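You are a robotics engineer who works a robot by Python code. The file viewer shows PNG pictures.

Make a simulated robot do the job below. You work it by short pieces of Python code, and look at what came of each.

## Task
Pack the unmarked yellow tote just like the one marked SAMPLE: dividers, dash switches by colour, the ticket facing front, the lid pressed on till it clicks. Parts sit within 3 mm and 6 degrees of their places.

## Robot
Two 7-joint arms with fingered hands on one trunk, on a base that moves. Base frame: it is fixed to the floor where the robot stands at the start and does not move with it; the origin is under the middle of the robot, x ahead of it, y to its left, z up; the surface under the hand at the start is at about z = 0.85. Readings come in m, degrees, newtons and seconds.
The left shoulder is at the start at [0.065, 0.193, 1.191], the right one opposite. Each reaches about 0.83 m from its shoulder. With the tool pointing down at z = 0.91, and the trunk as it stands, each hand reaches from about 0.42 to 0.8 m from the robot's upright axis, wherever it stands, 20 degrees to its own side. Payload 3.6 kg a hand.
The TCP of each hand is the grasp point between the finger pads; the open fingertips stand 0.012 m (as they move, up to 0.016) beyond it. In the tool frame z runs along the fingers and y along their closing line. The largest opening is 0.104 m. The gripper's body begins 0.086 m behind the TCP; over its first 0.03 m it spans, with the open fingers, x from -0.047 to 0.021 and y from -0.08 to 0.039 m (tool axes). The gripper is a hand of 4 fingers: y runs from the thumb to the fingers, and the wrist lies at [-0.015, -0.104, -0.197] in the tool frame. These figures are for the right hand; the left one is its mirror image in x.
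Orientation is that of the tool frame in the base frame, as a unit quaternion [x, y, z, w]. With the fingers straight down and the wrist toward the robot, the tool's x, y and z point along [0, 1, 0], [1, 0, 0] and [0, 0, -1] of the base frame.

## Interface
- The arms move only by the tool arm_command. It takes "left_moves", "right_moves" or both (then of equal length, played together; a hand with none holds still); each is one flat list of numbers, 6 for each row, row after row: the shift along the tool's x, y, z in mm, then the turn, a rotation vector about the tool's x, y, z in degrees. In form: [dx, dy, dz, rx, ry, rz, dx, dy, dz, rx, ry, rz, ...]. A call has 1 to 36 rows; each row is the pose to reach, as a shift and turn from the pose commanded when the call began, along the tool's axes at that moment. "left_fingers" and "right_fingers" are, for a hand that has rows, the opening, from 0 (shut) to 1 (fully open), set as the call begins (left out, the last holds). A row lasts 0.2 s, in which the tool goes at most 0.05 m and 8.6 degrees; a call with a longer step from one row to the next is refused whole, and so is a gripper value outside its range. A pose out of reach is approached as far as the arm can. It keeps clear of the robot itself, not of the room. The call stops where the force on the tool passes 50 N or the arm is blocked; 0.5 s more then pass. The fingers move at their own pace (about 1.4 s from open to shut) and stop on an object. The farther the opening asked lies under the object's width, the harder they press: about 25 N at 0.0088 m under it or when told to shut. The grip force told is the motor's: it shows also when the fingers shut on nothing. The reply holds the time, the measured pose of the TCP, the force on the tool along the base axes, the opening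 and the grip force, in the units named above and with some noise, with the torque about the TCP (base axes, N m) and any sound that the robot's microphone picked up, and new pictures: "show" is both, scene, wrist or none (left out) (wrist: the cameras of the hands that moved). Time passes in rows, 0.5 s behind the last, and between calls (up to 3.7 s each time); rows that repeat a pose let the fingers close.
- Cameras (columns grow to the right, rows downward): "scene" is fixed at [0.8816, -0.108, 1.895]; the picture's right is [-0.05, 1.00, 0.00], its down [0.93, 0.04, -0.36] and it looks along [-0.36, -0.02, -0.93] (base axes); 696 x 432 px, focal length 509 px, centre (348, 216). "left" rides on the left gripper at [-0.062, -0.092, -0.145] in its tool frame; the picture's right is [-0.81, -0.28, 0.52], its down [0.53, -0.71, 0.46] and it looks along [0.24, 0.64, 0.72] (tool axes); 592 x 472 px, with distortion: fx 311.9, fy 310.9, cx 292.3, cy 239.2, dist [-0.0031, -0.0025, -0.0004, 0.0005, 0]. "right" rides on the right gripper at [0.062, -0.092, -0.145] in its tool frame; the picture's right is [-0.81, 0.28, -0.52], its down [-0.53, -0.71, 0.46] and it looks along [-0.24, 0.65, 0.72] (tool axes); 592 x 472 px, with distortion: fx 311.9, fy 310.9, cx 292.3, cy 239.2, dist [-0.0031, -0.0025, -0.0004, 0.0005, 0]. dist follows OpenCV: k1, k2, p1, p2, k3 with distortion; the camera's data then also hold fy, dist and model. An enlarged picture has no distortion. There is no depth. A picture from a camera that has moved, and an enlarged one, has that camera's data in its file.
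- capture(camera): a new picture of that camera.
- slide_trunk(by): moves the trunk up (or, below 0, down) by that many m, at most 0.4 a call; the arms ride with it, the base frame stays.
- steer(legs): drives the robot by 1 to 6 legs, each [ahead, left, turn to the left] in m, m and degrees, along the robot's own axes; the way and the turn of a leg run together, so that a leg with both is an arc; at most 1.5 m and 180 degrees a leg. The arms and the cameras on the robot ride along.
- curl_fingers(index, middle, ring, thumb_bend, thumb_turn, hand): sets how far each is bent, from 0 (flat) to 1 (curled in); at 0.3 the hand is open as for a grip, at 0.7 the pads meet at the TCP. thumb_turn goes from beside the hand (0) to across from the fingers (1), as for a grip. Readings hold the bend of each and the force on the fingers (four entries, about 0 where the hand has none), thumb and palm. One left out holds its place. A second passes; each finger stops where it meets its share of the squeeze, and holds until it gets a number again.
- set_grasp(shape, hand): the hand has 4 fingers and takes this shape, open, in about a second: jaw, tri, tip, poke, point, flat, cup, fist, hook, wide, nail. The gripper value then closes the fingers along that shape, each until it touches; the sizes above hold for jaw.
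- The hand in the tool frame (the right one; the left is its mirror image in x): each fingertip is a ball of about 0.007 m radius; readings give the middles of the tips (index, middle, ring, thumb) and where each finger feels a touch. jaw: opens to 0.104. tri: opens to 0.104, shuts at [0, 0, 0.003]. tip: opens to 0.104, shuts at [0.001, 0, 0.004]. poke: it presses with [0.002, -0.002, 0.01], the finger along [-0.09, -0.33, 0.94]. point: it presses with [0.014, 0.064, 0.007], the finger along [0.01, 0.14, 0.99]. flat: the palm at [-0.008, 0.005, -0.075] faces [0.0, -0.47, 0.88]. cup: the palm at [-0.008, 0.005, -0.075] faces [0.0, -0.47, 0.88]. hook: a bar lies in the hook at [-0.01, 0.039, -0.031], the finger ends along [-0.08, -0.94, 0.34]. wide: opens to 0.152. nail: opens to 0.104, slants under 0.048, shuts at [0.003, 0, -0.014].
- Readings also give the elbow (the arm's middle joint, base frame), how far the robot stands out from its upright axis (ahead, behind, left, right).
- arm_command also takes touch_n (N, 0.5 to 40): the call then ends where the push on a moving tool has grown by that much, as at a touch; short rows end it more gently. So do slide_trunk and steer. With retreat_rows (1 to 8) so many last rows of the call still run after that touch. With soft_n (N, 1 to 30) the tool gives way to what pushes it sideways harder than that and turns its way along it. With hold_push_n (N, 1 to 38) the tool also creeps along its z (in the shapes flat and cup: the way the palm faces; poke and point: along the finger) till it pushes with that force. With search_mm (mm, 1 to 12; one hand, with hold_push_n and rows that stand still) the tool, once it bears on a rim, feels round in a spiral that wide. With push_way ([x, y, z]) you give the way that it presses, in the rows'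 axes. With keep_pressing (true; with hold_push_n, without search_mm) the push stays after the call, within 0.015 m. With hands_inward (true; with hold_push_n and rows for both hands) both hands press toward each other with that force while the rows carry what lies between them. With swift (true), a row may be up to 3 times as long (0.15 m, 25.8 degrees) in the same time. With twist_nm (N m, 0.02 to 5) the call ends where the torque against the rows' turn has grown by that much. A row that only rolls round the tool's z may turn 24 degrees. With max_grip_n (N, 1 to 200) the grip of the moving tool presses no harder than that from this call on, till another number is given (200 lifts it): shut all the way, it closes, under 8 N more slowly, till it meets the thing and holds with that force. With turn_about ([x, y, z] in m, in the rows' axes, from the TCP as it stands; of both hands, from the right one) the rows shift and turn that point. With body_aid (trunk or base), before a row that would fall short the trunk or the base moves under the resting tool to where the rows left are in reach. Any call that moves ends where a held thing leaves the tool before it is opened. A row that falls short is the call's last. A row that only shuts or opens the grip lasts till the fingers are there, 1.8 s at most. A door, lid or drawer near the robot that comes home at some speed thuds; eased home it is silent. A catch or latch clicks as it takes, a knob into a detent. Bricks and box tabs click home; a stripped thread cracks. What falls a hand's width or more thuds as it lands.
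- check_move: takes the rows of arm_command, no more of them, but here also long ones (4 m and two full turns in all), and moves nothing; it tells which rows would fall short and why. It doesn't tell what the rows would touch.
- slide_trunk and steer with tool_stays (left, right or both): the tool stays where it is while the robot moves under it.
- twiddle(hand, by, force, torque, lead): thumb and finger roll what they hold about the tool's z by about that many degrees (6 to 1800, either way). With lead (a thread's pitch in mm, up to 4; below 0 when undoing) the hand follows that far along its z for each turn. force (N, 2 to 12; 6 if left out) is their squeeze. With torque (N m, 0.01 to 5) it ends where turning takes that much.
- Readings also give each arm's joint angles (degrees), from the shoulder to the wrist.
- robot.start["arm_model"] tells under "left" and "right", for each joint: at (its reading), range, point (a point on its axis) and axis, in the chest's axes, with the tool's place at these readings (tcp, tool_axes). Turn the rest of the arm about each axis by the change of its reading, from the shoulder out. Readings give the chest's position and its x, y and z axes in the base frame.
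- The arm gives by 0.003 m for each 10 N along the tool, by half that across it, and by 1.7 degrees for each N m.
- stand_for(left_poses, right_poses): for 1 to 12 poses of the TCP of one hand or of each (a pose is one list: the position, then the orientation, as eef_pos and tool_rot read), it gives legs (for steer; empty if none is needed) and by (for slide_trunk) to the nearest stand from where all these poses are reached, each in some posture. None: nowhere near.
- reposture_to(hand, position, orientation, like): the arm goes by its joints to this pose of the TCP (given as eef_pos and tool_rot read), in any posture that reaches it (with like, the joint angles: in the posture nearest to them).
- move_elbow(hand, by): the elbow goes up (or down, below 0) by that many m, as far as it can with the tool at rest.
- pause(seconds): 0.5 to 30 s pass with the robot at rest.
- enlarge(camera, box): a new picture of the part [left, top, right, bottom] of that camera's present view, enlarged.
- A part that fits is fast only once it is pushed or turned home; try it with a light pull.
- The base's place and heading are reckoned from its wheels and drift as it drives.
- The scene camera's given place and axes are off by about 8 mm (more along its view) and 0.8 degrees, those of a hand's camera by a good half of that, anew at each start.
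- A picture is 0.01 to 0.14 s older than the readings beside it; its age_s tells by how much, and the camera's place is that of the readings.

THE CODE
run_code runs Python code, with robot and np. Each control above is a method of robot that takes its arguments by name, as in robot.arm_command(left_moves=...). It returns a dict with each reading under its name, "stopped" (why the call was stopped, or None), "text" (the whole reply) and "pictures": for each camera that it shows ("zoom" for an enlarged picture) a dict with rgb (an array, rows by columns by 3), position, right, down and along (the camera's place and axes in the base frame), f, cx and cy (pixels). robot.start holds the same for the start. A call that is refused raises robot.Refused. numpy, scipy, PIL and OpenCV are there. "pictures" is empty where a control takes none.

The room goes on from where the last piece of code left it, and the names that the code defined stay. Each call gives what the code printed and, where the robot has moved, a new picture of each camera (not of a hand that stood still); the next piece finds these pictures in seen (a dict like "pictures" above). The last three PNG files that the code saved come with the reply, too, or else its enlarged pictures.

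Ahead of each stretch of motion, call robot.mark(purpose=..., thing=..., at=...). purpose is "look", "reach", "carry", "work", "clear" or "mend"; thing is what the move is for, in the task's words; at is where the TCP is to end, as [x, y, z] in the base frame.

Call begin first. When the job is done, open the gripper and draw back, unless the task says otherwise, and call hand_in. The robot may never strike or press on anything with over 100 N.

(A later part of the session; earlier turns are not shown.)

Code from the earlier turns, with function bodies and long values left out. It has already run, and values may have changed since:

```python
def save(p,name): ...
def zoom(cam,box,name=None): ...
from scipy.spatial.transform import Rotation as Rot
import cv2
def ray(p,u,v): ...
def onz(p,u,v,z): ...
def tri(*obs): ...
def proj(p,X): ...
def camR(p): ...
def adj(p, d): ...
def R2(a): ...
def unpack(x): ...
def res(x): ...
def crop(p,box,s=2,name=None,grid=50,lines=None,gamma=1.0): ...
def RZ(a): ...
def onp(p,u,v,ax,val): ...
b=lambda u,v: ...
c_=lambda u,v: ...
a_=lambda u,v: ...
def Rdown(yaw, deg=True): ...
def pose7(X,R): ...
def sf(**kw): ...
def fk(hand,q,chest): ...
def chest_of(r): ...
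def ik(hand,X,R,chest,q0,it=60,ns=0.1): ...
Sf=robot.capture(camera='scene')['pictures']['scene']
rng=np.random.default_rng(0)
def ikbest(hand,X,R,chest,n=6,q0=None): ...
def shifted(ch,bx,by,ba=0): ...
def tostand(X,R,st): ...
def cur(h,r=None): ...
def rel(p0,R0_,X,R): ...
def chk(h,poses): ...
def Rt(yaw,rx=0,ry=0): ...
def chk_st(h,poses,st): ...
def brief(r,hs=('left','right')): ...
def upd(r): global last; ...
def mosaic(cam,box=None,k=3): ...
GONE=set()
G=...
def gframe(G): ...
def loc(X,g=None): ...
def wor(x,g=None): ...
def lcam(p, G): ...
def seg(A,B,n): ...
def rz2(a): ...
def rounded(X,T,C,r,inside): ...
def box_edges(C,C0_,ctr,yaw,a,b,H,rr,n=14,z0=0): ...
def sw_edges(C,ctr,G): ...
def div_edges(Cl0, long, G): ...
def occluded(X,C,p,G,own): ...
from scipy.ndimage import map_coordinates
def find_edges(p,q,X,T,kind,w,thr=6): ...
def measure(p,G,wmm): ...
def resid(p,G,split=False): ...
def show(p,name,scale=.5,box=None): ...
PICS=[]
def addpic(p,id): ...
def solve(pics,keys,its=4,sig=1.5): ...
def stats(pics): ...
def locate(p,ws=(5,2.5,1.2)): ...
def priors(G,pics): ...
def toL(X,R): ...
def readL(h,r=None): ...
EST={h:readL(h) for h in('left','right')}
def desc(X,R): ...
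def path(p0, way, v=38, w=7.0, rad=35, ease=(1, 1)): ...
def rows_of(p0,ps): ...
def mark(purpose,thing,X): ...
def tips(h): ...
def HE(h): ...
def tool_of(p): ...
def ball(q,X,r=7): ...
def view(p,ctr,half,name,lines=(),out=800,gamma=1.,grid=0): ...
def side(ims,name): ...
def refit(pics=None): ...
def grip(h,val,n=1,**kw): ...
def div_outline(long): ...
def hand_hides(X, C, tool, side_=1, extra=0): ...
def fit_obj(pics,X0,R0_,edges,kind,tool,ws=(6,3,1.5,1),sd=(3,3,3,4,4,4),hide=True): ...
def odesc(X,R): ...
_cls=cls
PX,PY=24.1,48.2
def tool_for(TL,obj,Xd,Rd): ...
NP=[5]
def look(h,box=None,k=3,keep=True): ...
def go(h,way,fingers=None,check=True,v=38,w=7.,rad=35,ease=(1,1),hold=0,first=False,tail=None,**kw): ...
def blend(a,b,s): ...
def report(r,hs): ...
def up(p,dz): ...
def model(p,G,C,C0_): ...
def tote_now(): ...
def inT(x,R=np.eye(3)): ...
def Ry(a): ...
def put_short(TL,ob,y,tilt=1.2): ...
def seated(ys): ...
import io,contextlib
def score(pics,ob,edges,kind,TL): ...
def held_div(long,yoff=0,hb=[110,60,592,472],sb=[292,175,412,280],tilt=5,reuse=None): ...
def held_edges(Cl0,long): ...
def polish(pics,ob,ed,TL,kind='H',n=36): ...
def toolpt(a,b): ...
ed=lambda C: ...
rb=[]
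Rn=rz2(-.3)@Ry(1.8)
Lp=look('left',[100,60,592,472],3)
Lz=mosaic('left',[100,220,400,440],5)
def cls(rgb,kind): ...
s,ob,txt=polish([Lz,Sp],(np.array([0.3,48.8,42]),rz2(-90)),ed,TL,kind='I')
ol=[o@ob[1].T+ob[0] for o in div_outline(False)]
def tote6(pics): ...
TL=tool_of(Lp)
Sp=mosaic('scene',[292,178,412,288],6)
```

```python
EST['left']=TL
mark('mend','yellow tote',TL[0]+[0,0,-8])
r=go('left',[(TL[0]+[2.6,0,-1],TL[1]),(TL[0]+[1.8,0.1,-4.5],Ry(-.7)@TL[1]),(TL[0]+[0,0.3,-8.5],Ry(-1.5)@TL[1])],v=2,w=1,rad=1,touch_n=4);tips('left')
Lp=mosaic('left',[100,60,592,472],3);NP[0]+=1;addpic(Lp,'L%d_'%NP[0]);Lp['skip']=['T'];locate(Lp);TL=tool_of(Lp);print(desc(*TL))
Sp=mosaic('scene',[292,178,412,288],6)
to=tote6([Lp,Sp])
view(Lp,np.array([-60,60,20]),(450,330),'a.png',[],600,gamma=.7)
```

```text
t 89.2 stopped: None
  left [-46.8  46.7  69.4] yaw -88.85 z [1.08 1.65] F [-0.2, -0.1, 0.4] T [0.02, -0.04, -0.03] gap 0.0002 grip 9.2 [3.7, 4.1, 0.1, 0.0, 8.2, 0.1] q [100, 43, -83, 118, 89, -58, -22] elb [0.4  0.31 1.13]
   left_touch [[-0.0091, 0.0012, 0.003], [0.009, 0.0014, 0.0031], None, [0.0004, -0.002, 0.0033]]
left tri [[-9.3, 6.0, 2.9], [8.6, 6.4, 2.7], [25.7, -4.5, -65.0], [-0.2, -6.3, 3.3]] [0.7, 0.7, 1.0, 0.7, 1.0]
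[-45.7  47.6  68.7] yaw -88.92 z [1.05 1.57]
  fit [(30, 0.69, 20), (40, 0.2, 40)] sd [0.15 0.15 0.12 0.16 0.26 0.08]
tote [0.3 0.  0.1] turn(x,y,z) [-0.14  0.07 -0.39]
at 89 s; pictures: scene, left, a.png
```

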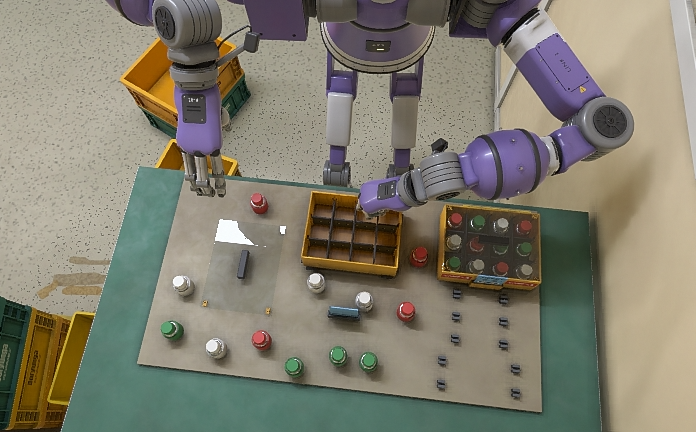

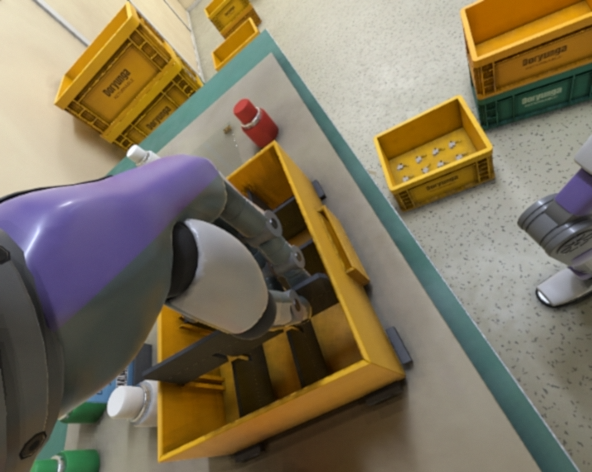

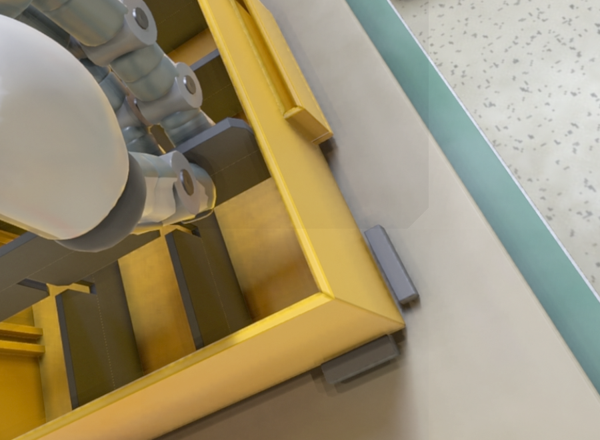

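```python
G['tx'],G['ty'],G['ta']=0.3,0.,-.39
EST['left']=TL
mark('mend','last short divider',[3,47.8,72])
r=go('left',[(np.array([3,47.8,72.]),TL[1])],fingers=0.125,first=True,v=16)
Lp=look('left',[100,60,592,472],3);TL=tool_of(Lp);print(desc(*TL))
Sp=mosaic('scene',[330,190,412,280],6)
ol=[o@(rz2(-90)@Rot.from_euler('x',2.9,degrees=True).as_matrix()).T+[.6,48.5,38.9] for o in div_outline(False)]
side([view(Lp,TL[0]+[0,0,-12],(400,300),None,ol,700,gamma=.7),view(Sp,np.array([0,48,60]),(130,230),None,ol,300,gamma=.7)],'a.png')
```

```text
t 91.8 stopped: None
  left [ 3.1 48.9 74.5] yaw -88.85 z [1.08 1.65] F [-0.2, 0.5, 0.2] T [0.01, -0.02, -0.03] gap 0.0122 grip 0.2 [0.0, 0.0, 0.0, 0.0, 0.1, 0.1] q [101, 39, -81, 107, 94, -60, -30] elb [0.41 0.29 1.13]
L30_ 115 med 0.81 in 0.87 [-0.32  0.59 -0.29  0.09  0.07  0.03]
[ 3.  49.  73.3] yaw -88.87 z [1.06 1.5 ]
at 92 s; pictures: scene, left, a.png
```

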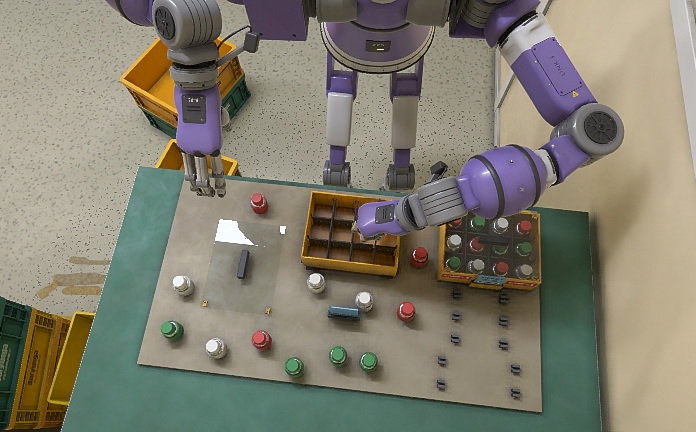

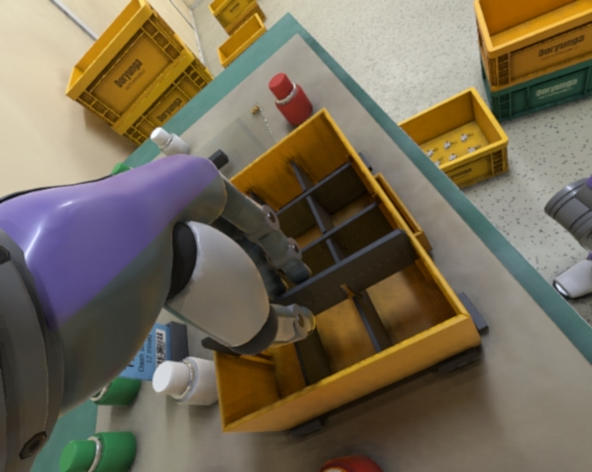

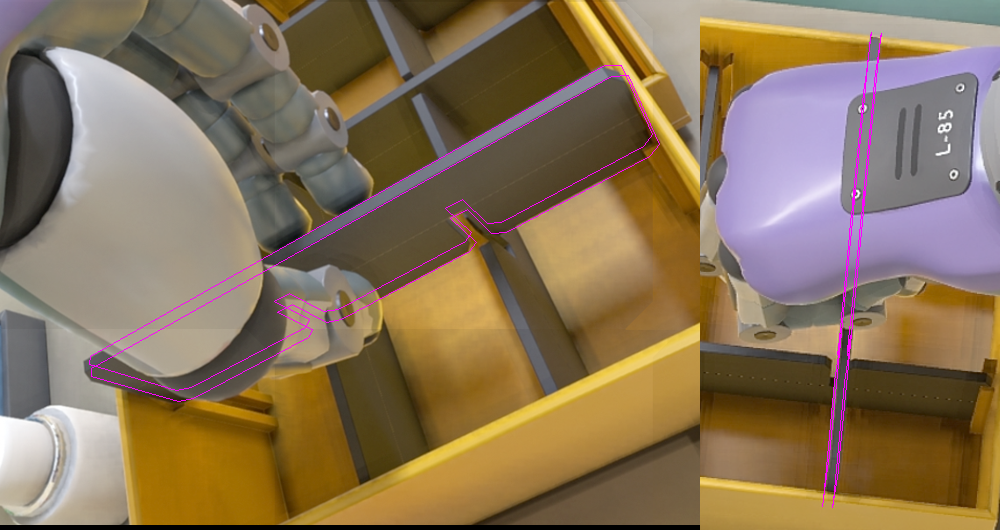

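```python
EST['left']=TL
r=grip('left',0,max_grip_n=12)
mark('work','last short divider',[3.6,48.4,37])
Rn=rz2(-.6)@Ry(2.9)@TL[1]
r=go('left',[(TL[0]+[.7,-.5,-6],Rn),(np.array([3.6,48.4,32.5]),Rn)],v=3.5,w=1.2,rad=1,touch_n=10);tips('left')
TL=seated([PY])
```

```text
t 92.9 stopped: None
  left [ 2.7 48.9 74.2] yaw -88.85 z [1.08 1.65] F [-0.6, -0.7, -0.5] T [-0.04, 0.0, 0.03] gap 0.0 grip 12.1 [5.5, 3.4, 0.0, 0.1, 7.7, 0.0] q [101, 39, -81, 107, 94, -60, -30] elb [0.41 0.29 1.13]
   left_mean force [0.15, -0.35, 0.05]
   left_touch [[-0.009, 0.0013, 0.0051], [0.0084, 0.0012, 0.0044], None, [-0.0001, -0.0016, 0.0026]]
   right_mean force [0.28, 0.17, 0.03]
left tri [[-9.1, 5.9, 4.7], [8.7, 6.0, 4.0], [25.0, -7.4, -56.9], [-0.3, -8.3, 2.9]] [0.69, 0.7, 0.96, 0.7, 1.0]
t 96.1 stopped: None
  left [ 3.7 46.5 35.3] yaw -89.33 z [-1.41  0.98] F [-0.6, 1.1, 6.8] T [-0.01, 0.02, 0.04] gap 0.0 grip 11.7 [6.9, 5.3, 0.1, 0.0, 13.7, 0.1] q [98, 37, -83, 102, 96, -58, -35] elb [0.41 0.28 1.11]
   left_touch [[-0.0091, 0.0004, 0.0039], [0.0091, -0.0001, 0.0031], None, [-0.0001, -0.0035, 0.0035]]
left tri [[-10.1, 4.6, 4.4], [8.6, 4.7, 3.7], [25.2, -4.1, -65.9], [-0.3, -8.3, 2.9]] [0.7, 0.71, 1.0, 0.7, 1.0]
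L31_ 84 med 0.73 in 0.68 [-0.13 -0.3  -0.45  0.04 -0.03 -0.01]
tool [ 3.8 46.7 36. ] yaw -89.43 z [-1.35  1.04]
at 96 s; pictures: scene, left, a.png
```

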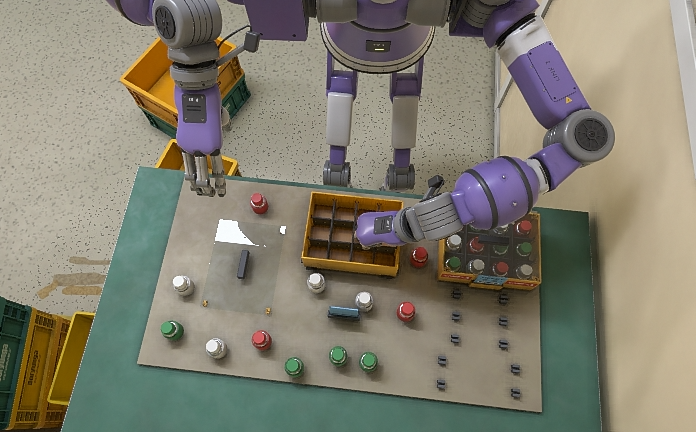

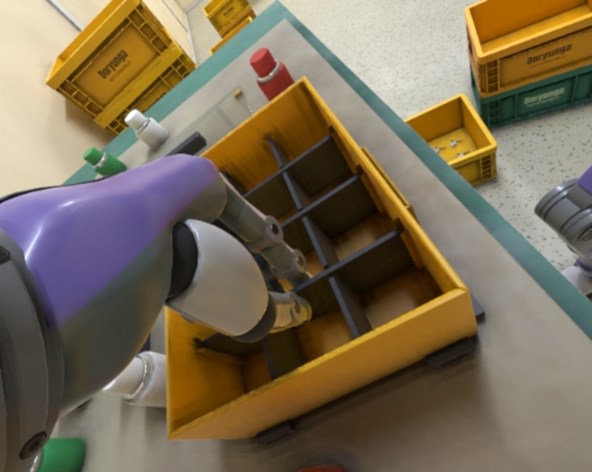

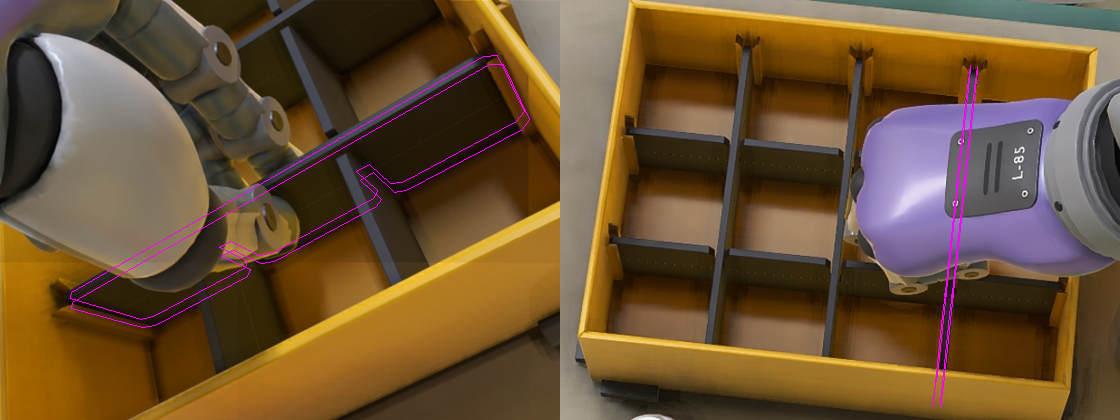

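```python
EST['left']=(TL[0]-[0,0,2],TL[1])
mark('clear','last short divider',[12,75,110])
r=go('left',[(TL[0]+[0,2,45],TL[1]),(np.array([14,85,115.]),Rt(-70))],fingers=0.125,first=True,v=25,rad=20)
mark('reach','red switch',[G['r2x'],G['r2y'],50])
r=upd(robot.set_grasp(shape='tip',hand='left'));tips('left')
X=np.array([G['r2x'],G['r2y'],82.])
r=go('left',[(X,Rt(-45))],fingers=0.34,v=25);tips('left')
Sp=tote_now()
for p in PICS:
    if p['late'] if 'late' in p else True: p['skip']=['T']
Lp=look('left',[100,60,592,472],3)
SD=refit();stats(PICS[-3:])
print({k_:(round(float(G[k_]),2),round(float(SD[k_]),2)) for k_ in ['ox','oy','oz','oa','a','b','H','hs','rc','rb','rk','tx','ty','ta','left0','left1','left2']})
TL=tool_of(Lp);print(desc(*TL),HE('left')[0])
ol=[o@inT([0,0,0],rz2(-90))[1].T+inT([0,y,2.7])[0] for y in [-PY,0,PY] for o in div_outline(False)]
tp=Lp['tips']*1000@TL[1].T+TL[0]
side([view(Lp,TL[0],(300,250),None,[ball(lcam(Lp,G),t) for t in tp],600),view(Sp,np.array([0,0,35]),(330,275),None,ol,600,gamma=.75)],'a.png')
```

```text
t 99.8 stopped: None
  left [ 14.9  84.3 114.3] yaw -70.36 z [-0.2   0.43] F [-0.8, 0.4, -0.1] T [-0.01, -0.01, -0.03] gap 0.0117 grip 0.2 [0.0, 0.0, 0.0, 0.0, 0.0, 0.1] q [105, 47, -80, 113, 90, -58, -10] elb [0.38 0.32 1.15]
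left tip [[-1.6, 57.8, 2.7], [9.9, -5.4, -44.4], [24.4, -6.9, -55.2], [0.7, -58.5, 1.4]] [0.32, 0.91, 0.95, 0.36, 1.0]
t 102.6 stopped: None
  left [ 30.6 144.3  80.7] yaw -45.12 z [-0.2   0.16] F [-0.1, -0.1, 0.2] T [0.02, 0.01, 0.0] gap 0.0374 grip 0.0 [0.0, 0.0, 0.1, 0.1, 0.0, 0.0] q [100, 56, -81, 118, 71, -54, 16] elb [0.34 0.35 1.14]
left tip [[-0.1, 24.4, 4.2], [8.9, -3.8, -47.3], [25.0, -6.8, -55.7], [-0.2, -24.9, 2.7]] [0.56, 0.93, 0.95, 0.55, 1.0]
tote [np.float64(0.93), np.float64(0.92), np.float64(0.03)] 48 0.12
L32_ 109 med 0.60 in 0.94 [ 0.09  0.47 -0.83  0.03  0.03  0.03]
L30_ 84 med 0.32 in 0.92 [ 0.14 -0.08 -0.26  0.08  0.05  0.04]
L31_ 42 med 0.29 in 0.88 [ 0.67 -0.21 -0.45  0.02 -0.   -0.  ]
L32_ 109 med 0.55 in 0.95 [ 0.52 -0.02 -0.72  0.04  0.04  0.04]
{'ox': (525.7, 0.38), 'oy': (-116.04, 0.38), 'oz': (860.73, 1.46), 'oa': (-3.63, 0.1), 'a': (73.57, 0.12), 'b': (97.59, 0.15), 'H': (65.52, 0.38), 'hs': (53.25, 0.2), 'rc': (11.75, 0.07), 'rb': (17.75, 0.04), 'rk': (2.6, 0.37), 'tx': (1.1, 0.36), 'ty': (0.76, 0.31), 'ta': (-0.14, 0.26), 'left0': (0.94, 0.81), 'left1': (0.01, 0.69), 'left2': (-3.72, 1.03)}
[ 32.  144.7  81.2] yaw -45.17 z [-0.2   0.19] [ -63.5012  -93.6402 -146.7092]
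at 103 s; pictures: scene, left, a.png
```

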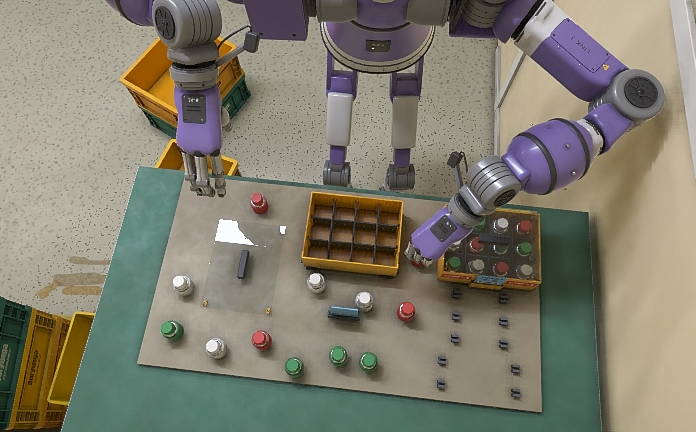

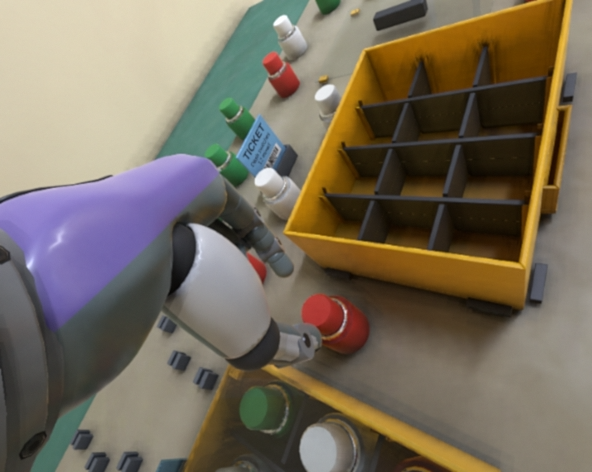

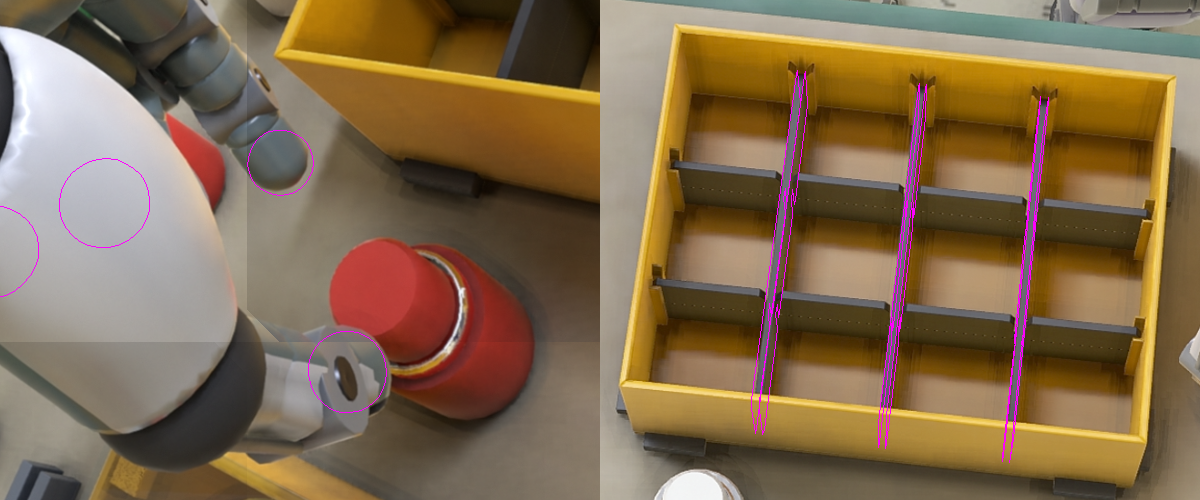

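```python
G['hs']=52.6;G['rk']=1.4
Sp=tote_now()
PC=48.2
def swe(C):
    ph=np.arctan2(C[1],C[0]);dist=np.hypot(C[0],C[1]);X=[];T=[]
    th=ph+np.pi+np.radians(np.linspace(-85,85,15));e=np.c_[np.cos(th),np.sin(th),0*th];t=np.c_[-np.sin(th),np.cos(th),0*th]
    x=e*(G['rc']-G['rk'])+[0,0,G['hs']-G['rk']];X.append(rounded(x,t,C,G['rk'],np.array([0,0,G['hs']-8])));T.append(t)
    X.append(-e*G['rb']);T.append(t)
    for s in(1,-1):
        for r_,z0,z1,n in((G['rb'],3,28,7),(G['rc'],43,50,3)):
            a=ph+s*np.arccos(min(1,r_/dist));e=np.array([np.cos(a),np.sin(a),0])*r_
            x,t=seg(e+[0,0,z0],e+[0,0,z1],n);X.append(x);T.append(t)
    return np.vstack(X),np.vstack(T)
def sw_outline():
    th=np.linspace(0,2*np.pi,40);return [np.c_[r*np.cos(th),r*np.sin(th),0*th+z] for r,z in((G['rb'],0),(G['rb'],30),(G['rc']-1.2,G['hs']))]
HB={'left':[150,100,592,472],'right':[0,100,442,472]}
EST['left']=TL
r=go('left',[(np.array([G['r2x'],G['r2y'],50.7]),Rt(-45))],v=12)
r=grip('left',0,max_grip_n=6);GONE.add('r2')
mark('carry','red switch',[0,24,53.5])
r=go('left',[up(EST['left'],85),(inT([0,24.1,130])[0],Rt(-45)),(inT([0,24.1,108])[0],Rt(-45))],rad=22,v=30);tips('left')
Lp=look('left',HB['left'],3);TL=tool_of(Lp);print(desc(*TL))
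Lz=mosaic('left',[262,250,410,368],5)
def same(Lz,Lp):
    Lz['id']=Lp['id']
    for a in('position','right','down','along'): Lz[a]=Lp[a]
    return Lz
same(Lz,Lp);Sp=mosaic('scene',[310,195,400,260],6)
ob=fit_obj([Lz,Sp],TL[0]-[0,0,50.7],np.eye(3),swe,'r',TL,hide=False,ws=(4,2,1));print(odesc(*ob))
ol=[o@ob[1].T+ob[0] for o in sw_outline()]
side([view(Lz,ob[0]+[0,0,35],(250,220),None,ol,560),view(Sp,ob[0]+[0,0,35],(150,132),None,ol,560)],'a.png')
```

```text
tote [np.float64(0.94), np.float64(0.9), np.float64(0.04)] 48 0.11
t 103.8 stopped: None
  left [ 32.  143.6  50.7] yaw -44.79 z [0.21 0.09] F [-0.4, -0.6, -0.6] T [0.02, 0.04, 0.0] gap 0.0371 grip 0.0 [0.0, 0.0, 0.0, 0.0, 0.0, 0.0] q [96, 55, -82, 117, 66, -52, 17] elb [0.35 0.35 1.13]
t 105.5 stopped: None
  left [ 31.9 143.5  50.2] yaw -44.79 z [0.37 0.29] F [0.0, 0.1, 0.2] T [-0.03, -0.01, -0.02] gap 0.0219 grip 6.2 [4.9, 0.0, 0.1, 0.0, 4.9, 0.0] q [96, 55, -82, 117, 66, -52, 17] elb [0.35 0.35 1.13]
   left_mean force [-0.06, 0.02, 0.4]
   left_touch [[-0.0009, 0.0106, 0.0037], None, None, [-0.0001, -0.0119, 0.0025]]
   right_mean force [0.32, -0.01, -0.07]
left tip [[-0.9, 15.6, 4.3], [7.6, -4.2, -51.7], [25.4, -7.1, -59.6], [0.0, -18.0, 3.2]] [0.63, 0.96, 0.98, 0.61, 1.0]
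t 107.4 stopped: stopped in row 8 (left hand): the held thing left the tool; the commanded pose is now the measured one
  left [ 16.1  89.1 132.3] yaw -44.90 z [-0.05  0.1 ] F [-0.7, 0.4, 0.5] T [0.0, 0.05, 0.04] gap 0.0094 grip 0.2 [0.0, 0.1, 0.1, 0.1, 0.0, 0.0] q [108, 48, -80, 122, 70, -63, 28] elb [0.38 0.32 1.16]
left tip [[-1.1, 12.1, 3.9], [9.3, -3.6, -48.1], [24.9, -7.0, -55.6], [-0.1, -12.8, 2.7]] [0.66, 0.93, 0.95, 0.66, 1.0]
L33_ 107 med 0.53 in 0.91 [-0.86 -0.31  0.19 -0.    0.05 -0.01]
[ 17.1  87.4 132.4] yaw -44.80 z [-0.09  0.15]
  fit [(2, 0.0, 2), (0, None, 0)] sd [4.07 1.69 4.29 2.81 5.45 5.71]
[17.2 87.6 81.7] turn(x,y,z) [-0.07  0.02 -0.  ]
at 108 s; pictures: scene, left, a.png
```

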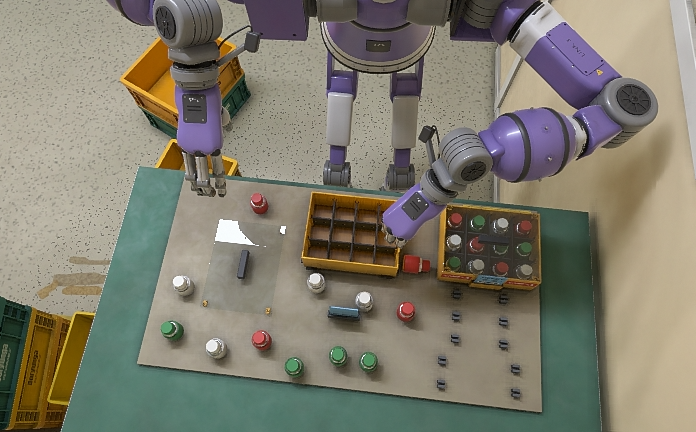

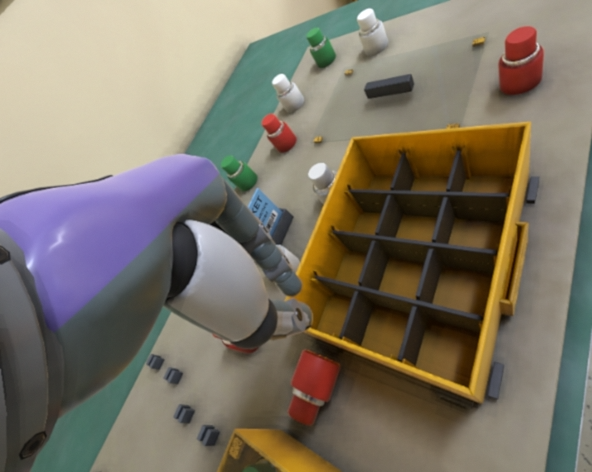

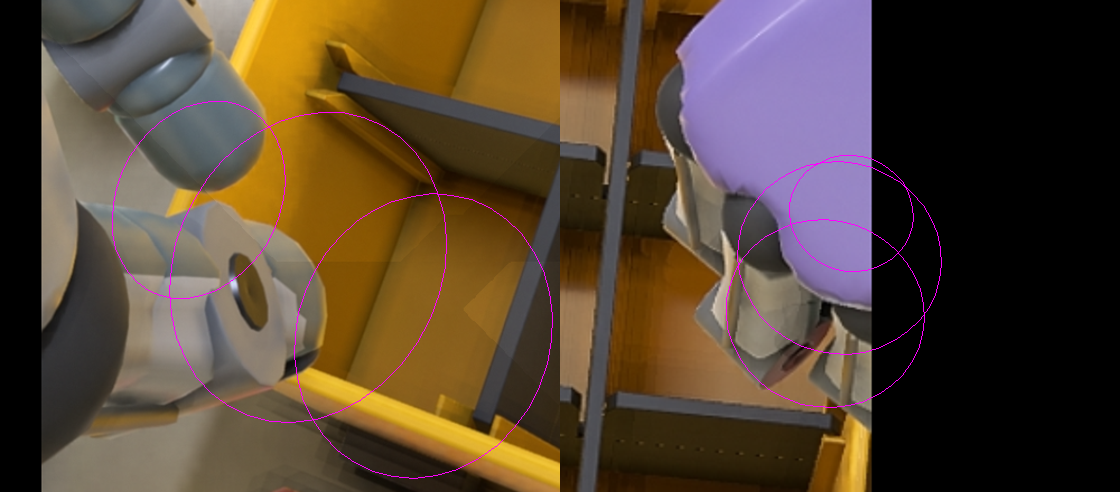

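```python
EST['left']=TL
Sp=mosaic('scene',[385,235,445,290],6)
X=np.array([G['r3x'],G['r3y'],48.])
mark('reach','red switch',X)
r=go('left',[(X+[-10,-3,60],Rt(-45)),(X,Rt(-45))],fingers=0.34,v=30,rad=35)
r=grip('left',0,max_grip_n=9);GONE.add('r3')
def held_sw(h,kind,depth,sb=None,name='a.png',show_=True):
    Lp=look(h,HB[h],3);TL=tool_of(Lp)
    Lz=same(mosaic(h,[262,250,410,368] if h=='left' else [182,250,330,368],5),Lp);pics=[Lz]
    u=proj(lcam(Sfl,G),TL[0]-[0,0,25]);pics.append(mosaic('scene',[u[0]-40,u[1]-35,u[0]+40,u[1]+35],6))
    best=None
    for i in range(6):
        d=rng.normal(size=3)*1.5*(i>0)
        with contextlib.redirect_stdout(io.StringIO()) as f: o=fit_obj(pics,TL[0]-[0,0,depth]+d,np.eye(3),swe,kind,TL,hide=False,ws=(3,2,1,1),sd=(3,3,3,3,3,1))
        s=sum(score1(p,o,kind) for p in pics)
        if best is None or s>best[0]: best=(s,o,f.getvalue())
    s,ob,txt=best
    top=(ob[0]+ob[1]@[0,0,G['hs']]-TL[0])@TL[1]
    print('tool',desc(*TL));print(txt,'score',s,'switch',odesc(*ob),'top in tool',top.round(1))
    ol=[o@ob[1].T+ob[0] for o in sw_outline()]
    ims=[view(Lz,ob[0]+[0,0,35],(250,220),None,ol,420),view(pics[1],ob[0]+[0,0,30],(130,114),None,ol,420)]
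    if name: side(ims,name)
    EST[h]=TL;return TL,ob,ims
def score1(p,ob,kind):
    q=lcam(p,G);E,T=swe((q['position']-ob[0])@ob[1]);W=E@ob[1].T+ob[0]
    u,n,ok=find_edges(p,q,W,T@ob[1].T,kind,3.);return int((ok&(np.linalg.norm(u-proj(q,W),axis=1)<1.5)).sum())
Sfl=dict(Sf,cam='scene')
TL,ob,im1=held_sw('left','r',48)
mark('carry','red switch',[0,24,53])
r=go('left',[up(TL,14)],v=6,hold=0);tips('left')
TL,ob,im2=held_sw('left','r',48)
side(im1+im2[:1]+[view(Sp,np.array([50,135,17]),(130,114),None,[],420)],'a.png')
```

```text
t 109.8 stopped: None
  left [148.7 124.   47.3] yaw -44.90 z [-0.09  0.21] F [-1.0, 0.9, -0.6] T [-0.03, -0.02, 0.0] gap 0.0336 grip 0.1 [0.0, 0.1, 0.0, 0.1, 0.1, 0.0] q [100, 38, -82, 86, 78, -51, -1] elb [0.41 0.28 1.12]
t 111.3 stopped: None
  left [148.8 124.1  47.6] yaw -44.90 z [-0.05  0.1 ] F [-0.1, 0.0, -0.4] T [-0.01, -0.03, 0.05] gap 0.0201 grip 8.9 [7.9, 0.1, 0.0, 0.1, 7.9, 0.0] q [100, 38, -82, 86, 78, -51, -1] elb [0.41 0.28 1.12]
   left_mean force [-0.02, 0.0, -0.04]
   left_touch [[-0.0017, 0.0098, 0.0041], None, None, [-0.0002, -0.0126, 0.0032]]
   right_mean force [-0.1, 0.01, -0.08]
left tip [[0.6, 14.7, 4.0], [9.3, -2.7, -50.7], [25.7, -5.9, -60.0], [0.0, -19.0, 3.4]] [0.64, 0.96, 0.98, 0.62, 1.0]
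L34_ 60 med 0.56 in 0.90 [ 0.87 -0.73 -0.03  0.01  0.01  0.02]
tool [149.6 124.9  47.8] yaw -44.82 z [-0.09  0.08]
  fit [(39, 0.33, 36), (0, None, 0)] sd [0.36 0.11 0.9  0.19 0.51 1.43]
 score 36 switch [148.7 124.6   3.3] turn(x,y,z) [-1.38 -3.23  0.  ] top in tool [-2.1 -3.4 -7.9]
t 112.6 stopped: None
  left [148.4 125.5  61. ] yaw -44.90 z [-0.05  0.1 ] F [0.3, -0.1, -0.6] T [0.0, -0.01, -0.03] gap 0.0199 grip 9.2 [8.8, 0.1, 0.0, 0.0, 8.8, 0.0] q [102, 38, -81, 87, 79, -52, -1] elb [0.41 0.28 1.13]
   left_touch [[-0.0019, 0.0111, 0.0042], None, None, [-0.0002, -0.0129, 0.0027]]
left tip [[0.6, 14.7, 4.0], [8.8, -1.9, -58.9], [25.3, -4.1, -65.7], [-0.5, -17.7, 3.2]] [0.63, 1.0, 1.0, 0.62, 1.0]
L35_ 65 med 0.63 in 0.94 [-0.04 -0.58  0.44 -0.   -0.03  0.11]
tool [149.5 125.3  61.7] yaw -44.88 z [-0.07  0.08]
  fit [(39, 0.31, 35), (0, None, 0)] sd [0.25 0.09 0.62 0.15 0.39 1.43]
 score 36 switch [149.4 124.6  15. ] turn(x,y,z) [-0.68 -1.72 -0.  ] top in tool [-1.2 -1.1 -5.9]
at 113 s; pictures: scene, left, a.png
```

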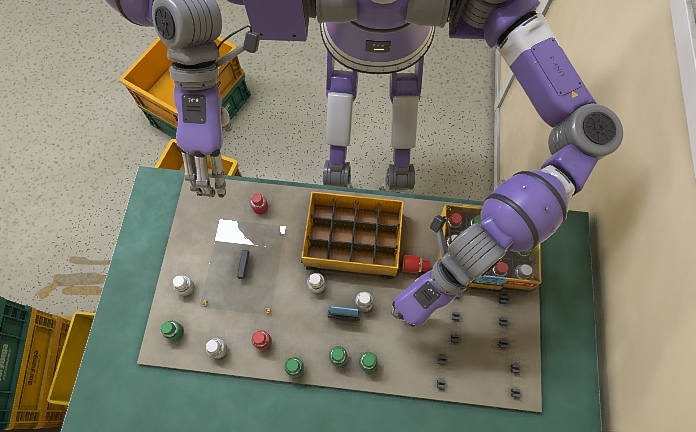

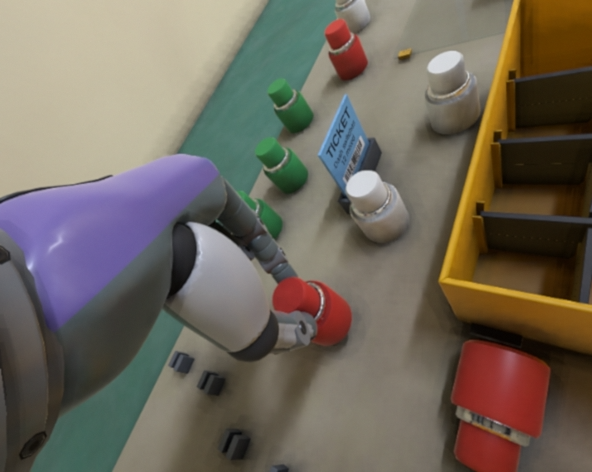

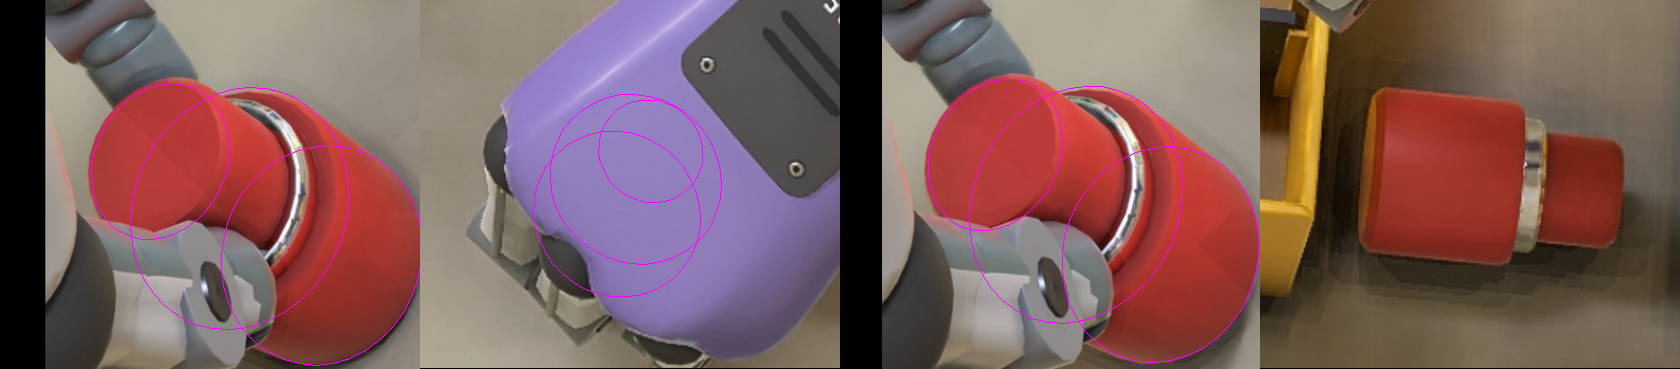

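```python
q=lcam(Sp,G)
def lp(u,v): # picture point of the side view, on the plane through the lying switch's axis
    c_=proj(q,np.array([50,135,17.])).astype(int);return onz(q,c_[0]-130+(u-1260)*260/420,c_[1]-114+v*260/420,17.75).round(1)
print([lp(*a) for a in[(1376,88),(1362,243),(1385,87),(1522,102),(1510,263),(1527,118),(1545,121),(1537,251),(1548,133),(1620,141),(1612,248),(1624,150)]])
G['rf']=2.0
def swe(C):
    ph=np.arctan2(C[1],C[0]);dist=np.hypot(C[0],C[1]);X=[];T=[]
    th=ph+np.pi+np.radians(np.linspace(-85,85,15));e=np.c_[np.cos(th),np.sin(th),0*th];t=np.c_[-np.sin(th),np.cos(th),0*th]
    x=e*(G['rc']-G['rk'])+[0,0,G['hs']-G['rk']];X.append(rounded(x,t,C,G['rk'],np.array([0,0,G['hs']-8])));T.append(t)
    x=-e*(G['rb']-G['rf'])+[0,0,G['rf']];X.append(rounded(x,t,C,G['rf'],np.array([0,0,12.])));T.append(t)
    for s in(1,-1):
        for r_,z0,z1,n in((G['rb'],4,28,7),(G['rc'],43,50,3)):
            a=ph+s*np.arccos(min(1,r_/dist));e=np.array([np.cos(a),np.sin(a),0])*r_
            x,t=seg(e+[0,0,z0],e+[0,0,z1],n);X.append(x);T.append(t)
    return np.vstack(X),np.vstack(T)
def sw_edges(C,ctr,G):
    v=C-ctr;ph=np.arctan2(v[1],v[0]);dist=np.hypot(v[0],v[1]);X=[];T=[]
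    th=ph+np.pi+np.radians(np.linspace(-80,80,9));e=np.c_[np.cos(th),np.sin(th),0*th];t=np.c_[-np.sin(th),np.cos(th),0*th]
    x=ctr+e*(G['rc']-G['rk'])+[0,0,G['hs']-G['rk']];X.append(rounded(x,t,C,G['rk'],ctr+[0,0,G['hs']-8]));T.append(t)
    x=ctr-e*(G['rb']-G['rf'])+[0,0,G['rf']];X.append(rounded(x,t,C,G['rf'],ctr+[0,0,12.]));T.append(t)
    for s in(1,-1):
        a=ph+s*np.arccos(min(1,G['rb']/dist));e=np.array([np.cos(a),np.sin(a),0])*G['rb']
        x,t=seg(ctr+e+[0,0,5],ctr+e+[0,0,26],3);X.append(x);T.append(t)
    return np.vstack(X),np.vstack(T)
tt=(G['tx'],G['ty'],G['ta']);SD=refit()
print({k_:(round(float(G[k_]),2),round(float(SD[k_]),2)) for k_ in ['ox','oy','oz','oa','a','b','H','hs','rc','rb','rk','rf','left0','left1','left2']});stats(PICS[:3]+PICS[-3:])
Sp=tote_now()
EST['left']=tool_of(PICS[-1])
r=go('left',[(EST['left'][0]*[1,1,0]+[0,0,145],Rt(-45)),(inT([0,24.1,145])[0],Rt(-45)),(inT([0,24.1,112])[0],Rt(-45))],rad=22,v=22);tips('left')
TL,ob,im1=held_sw('left','r',48)
```

```text
[array([ 30.6, 112.8,  17.8]), array([ 65.6, 112.4,  17.8]), array([ 30.1, 114.8,  17.8]), array([ 30.2, 144.6,  17.8]), array([ 66.5, 144.3,  17.8]), array([ 33.7, 145.9,  17.8]), array([ 33.9, 149.9,  17.8]), array([ 63.2, 149.9,  17.8]), array([ 36.5, 150.7,  17.8]), array([ 36.6, 166.3,  17.8]), array([ 60.7, 165.9,  17.8]), array([ 38.5, 167.3,  17.8])]
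{'ox': (525.92, 0.37), 'oy': (-115.89, 0.37), 'oz': (859.8, 1.46), 'oa': (-3.61, 0.1), 'a': (73.5, 0.12), 'b': (97.51, 0.15), 'H': (66.39, 0.38), 'hs': (53.94, 0.21), 'rc': (11.75, 0.07), 'rb': (17.85, 0.04), 'rk': (2.24, 0.37), 'rf': (2.83, 0.25), 'left0': (0.69, 0.81), 'left1': (-0.21, 0.69), 'left2': (-3.44, 1.03)}
S0_ 401 med 0.26 in 0.95 [0 0 0 0 0 0]
R0_ 319 med 0.26 in 0.94 [-0.32 -0.21 -0.27 -0.08  0.13  0.05]
L0_ 278 med 0.24 in 0.95 [ 0.31  0.12 -0.34 -0.05 -0.05 -0.01]
L33_ 102 med 0.28 in 0.96 [-0.75 -0.36  0.19 -0.01  0.03  0.  ]
L34_ 59 med 0.41 in 0.95 [ 1.08 -0.77 -0.09  0.03  0.   -0.02]
L35_ 69 med 0.38 in 0.94 [ 0.12 -0.69  0.37  0.02 -0.02  0.11]
tote [np.float64(0.86), np.float64(0.89), np.float64(0.03)] 48 0.14
t 116.0 stopped: None
  left [ -1.2  24.6 111.8] yaw -45.43 z [-0.05  0.1 ] F [-0.5, -0.4, -0.7] T [0.01, -0.05, -0.02] gap 0.0199 grip 8.7 [8.7, 0.0, 0.0, 0.0, 8.8, 0.0] q [106, 38, -84, 123, 61, -65, 40] elb [0.41 0.28 1.15]
   left_touch [[-0.0012, 0.0107, 0.004], None, None, [0.0002, -0.013, 0.0028]]
left tip [[0.6, 14.7, 4.0], [8.8, -1.9, -58.9], [25.3, -4.1, -65.7], [-0.5, -17.7, 3.2]] [0.63, 1.0, 1.0, 0.62, 1.0]
L36_ 77 med 0.32 in 0.95 [-0.01 -0.26  1.85 -0.08 -0.08  0.05]
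tool [ -0.4  24.9 112.2] yaw -45.36 z [0.02 0.1 ]
  fit [(38, 0.52, 35), (7, 0.34, 7)] sd [0.1  0.08 0.23 0.13 0.26 1.43]
 score 42 switch [-0.6 24.4 63.9] turn(x,y,z) [-0.19 -0.3  -0.  ] top in tool [-0.6 -0.2 -5.7]
at 116 s; pictures: scene, left, a.png
```

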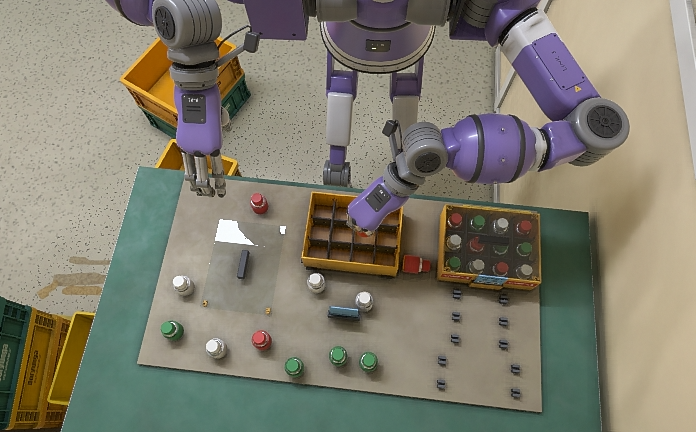

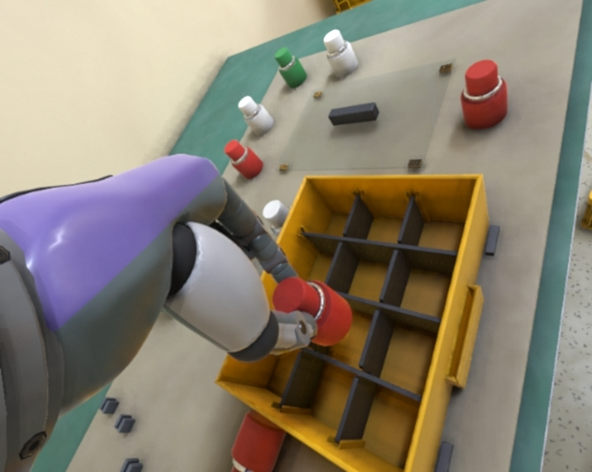

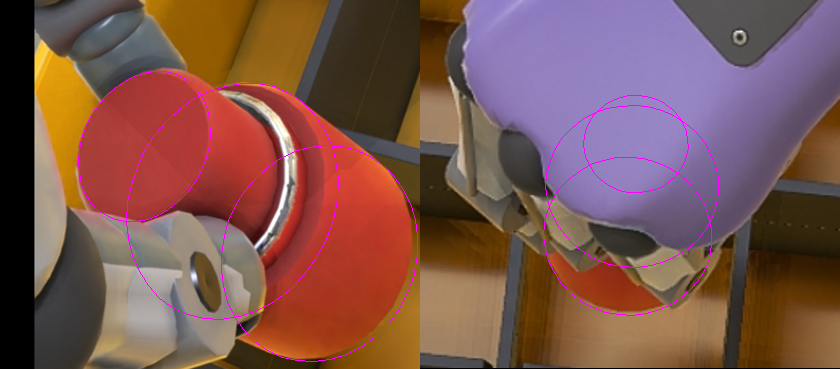

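```python
def lower(h,TL,ob,cell,z=3.8,v=13,**kw):
    tgt=inT([cell[0],cell[1],z])[0];mid=ob[0]+ob[1]@[0,0,8]-[0,0,8];d=tgt-mid;EST[h]=TL
    return go(h,[(TL[0]+[d[0],d[1],d[2]*.3],TL[1]),(TL[0]+d,TL[1])],v=v,rad=10,**kw)
r=lower('left',TL,ob,(0,24.1));tips('left')
TL,ob,im1=held_sw('left','r',48.3)
print('off',(ob[0]-inT([0,24.1,3.3])[0]).round(1))
```

```text
t 117.8 stopped: None
  left [ 0.9 25.8 53. ] yaw -45.43 z [-0.05  0.1 ] F [-0.7, 0.0, -0.4] T [0.01, -0.02, 0.0] gap 0.0199 grip 9.0 [8.6, 0.0, 0.0, 0.0, 8.7, 0.0] q [99, 38, -87, 121, 52, -60, 40] elb [0.41 0.28 1.12]
   left_touch [[-0.0016, 0.011, 0.0044], None, None, [-0.0002, -0.0134, 0.0039]]
left tip [[0.6, 14.7, 4.0], [8.8, -1.9, -58.9], [25.3, -4.1, -65.7], [-0.5, -17.7, 3.2]] [0.63, 1.0, 1.0, 0.62, 1.0]
L37_ 57 med 0.51 in 0.91 [-0.11  0.14 -0.11  0.   -0.04 -0.01]
tool [ 2.1 25.8 52.2] yaw -45.34 z [-0.06  0.13]
  fit [(24, 0.33, 21), (0, None, 0)] sd [0.38 0.07 0.97 0.29 1.07 1.43]
 score 22 switch [ 2.5 25.6  5.3] turn(x,y,z) [-0.16 -2.37 -0.01] top in tool [-1.3 -1.3 -7. ]
off [1.6 0.6 2. ]
at 118 s; pictures: scene, left, a.png
```

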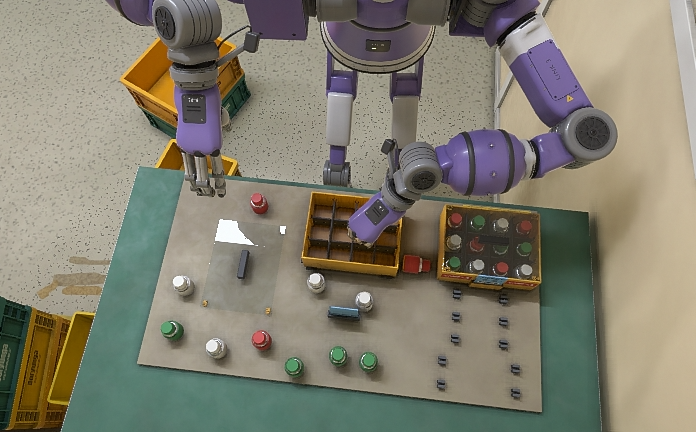

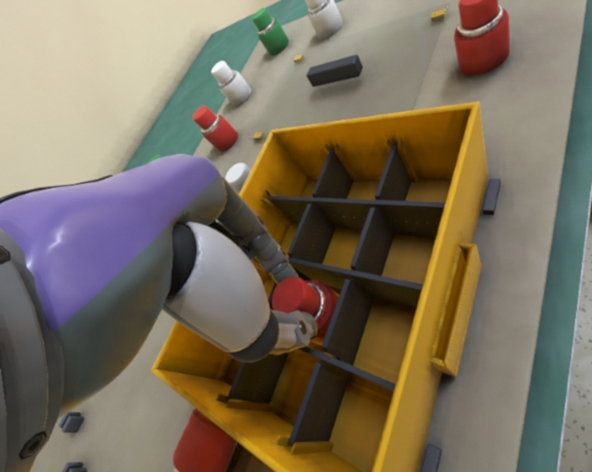

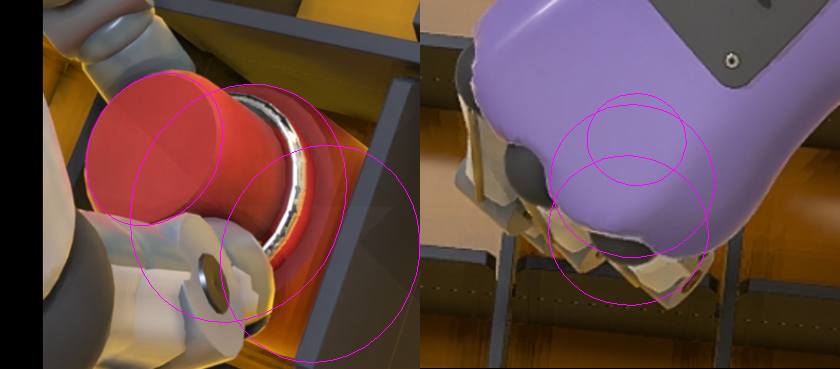

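```python
GZ=48.3
NAME={'r':'red switch','g':'green switch','w':'white switch'}
def leave(h,thing,op=0.29,z=105):
    p=EST[h];mark('clear',thing,[p[0][0],p[0][1],z])
    return go(h,[(np.array([p[0][0],p[0][1],z]),p[1])],fingers=op,first=True,v=26)
def reach(h,n,yaw,z=GZ):
    X=np.array([G[n+'x'],G[n+'y'],z]);p=EST[h];mark('reach',NAME[n[0]],X)
    r=go(h,[(X*[1,1,0]+[0,0,112],Rt(yaw)),(X,Rt(yaw))],fingers=0.35,v=36,rad=38)
    Lp=look(h,HB[h],3);TL=tool_of(Lp);EST[h]=TL;e=(X-TL[0])@TL[1]
    print('switch in tool axes',e.round(1));return Lp,e
def placed(cells,name=None):
    Sp=tote_now();q=lcam(Sp,G);ls=[];out={}
    th=np.radians(np.arange(0,360,12));E=np.c_[np.cos(th),np.sin(th),0*th];T=np.c_[-np.sin(th),np.cos(th),0*th]
    im=Sp['rgb'].astype(np.float32)
    for cell,kind in cells:
        c0=inT([cell[0],cell[1],3.2+G['hs']])[0]
        # the cap's flat top is the brightest disc of its colour
        g=im[...,{'r':0,'g':1,'w':2}[kind]]*1.0+(im[...,1] if kind=='r' else 0)*1.0;g=cv2.GaussianBlur(g,(0,0),.8);best=None
        for dx in np.arange(-6,6.01,.2):
            for dy in np.arange(-6,6.01,.2):
                a=proj(q,c0+[dx,dy,0]+E*9.7);b=proj(q,c0+[dx,dy,0]+E*11.2)
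                d=map_coordinates(g,[a[:,1],a[:,0]],order=1)-map_coordinates(g,[b[:,1],b[:,0]],order=1);s=np.sum(np.tanh(d/25))
                if best is None or s>best[0]: best=(s,dx,dy)
        out[cell]=np.array(best[1:]);ls.append(c0+[best[1],best[2],0]+np.r_[E,E[:1]]*10.45)
        print(kind,cell,'off %.1f %.1f'%best[1:],'score %.0f'%best[0])
    return view(Sp,np.array([0,0,40]),(330,275),name,ls,560),out
r=leave('left','red switch')
Lp,e=reach('left','g4',-70)
CELLS=[((0,24.1),'r')]
im,_=placed(CELLS)
side([view(Lp,EST['left'][0],(200,170),None,[],420),im],'a.png')
```

```text
t 120.2 stopped: None
  left [  1.8  26.6 104. ] yaw -45.32 z [0.06 0.15] F [0.1, -1.0, 0.1] T [-0.01, 0.02, -0.02] gap 0.0297 grip 0.0 [0.1, 0.0, 0.0, 0.1, 0.1, 0.0] q [105, 38, -84, 123, 60, -64, 40] elb [0.41 0.28 1.15]
Traceback (most recent call last):
  File "code65", line 29, in <module>
    Lp,e=reach('left','g4',-70)
         ~~~~~^^^^^^^^^^^^^^^^^
  File "code65", line 9, in reach
    r=go(h,[(X*[1,1,0]+[0,0,112],Rt(yaw)),(X,Rt(yaw))],fingers=0.35,v=36,rad=38)
  File "code26", line 8, in go
    if not t.startswith('every row'): raise RuntimeError(t)
                                      ^^^^^^^^^^^^^^^^^^^^^
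RuntimeError: left hand would fall short: row 8, 9, 10, 11 (row 8: the arm is stretched; short by 0.006 m and 1.0 degrees; the last pose is in reach with the trunk moved by -0.1 m; with body_aid the robot looks for a place from which the rows are in reach)
left fingertips at the last pose, as now bent (base frame): [[0.79, -0.096, 0.905], [0.791, -0.067, 0.957], [0.806, -0.06, 0.965], [0.777, -0.052, 0.906]]
at 120 s; pictures: scene, left
```

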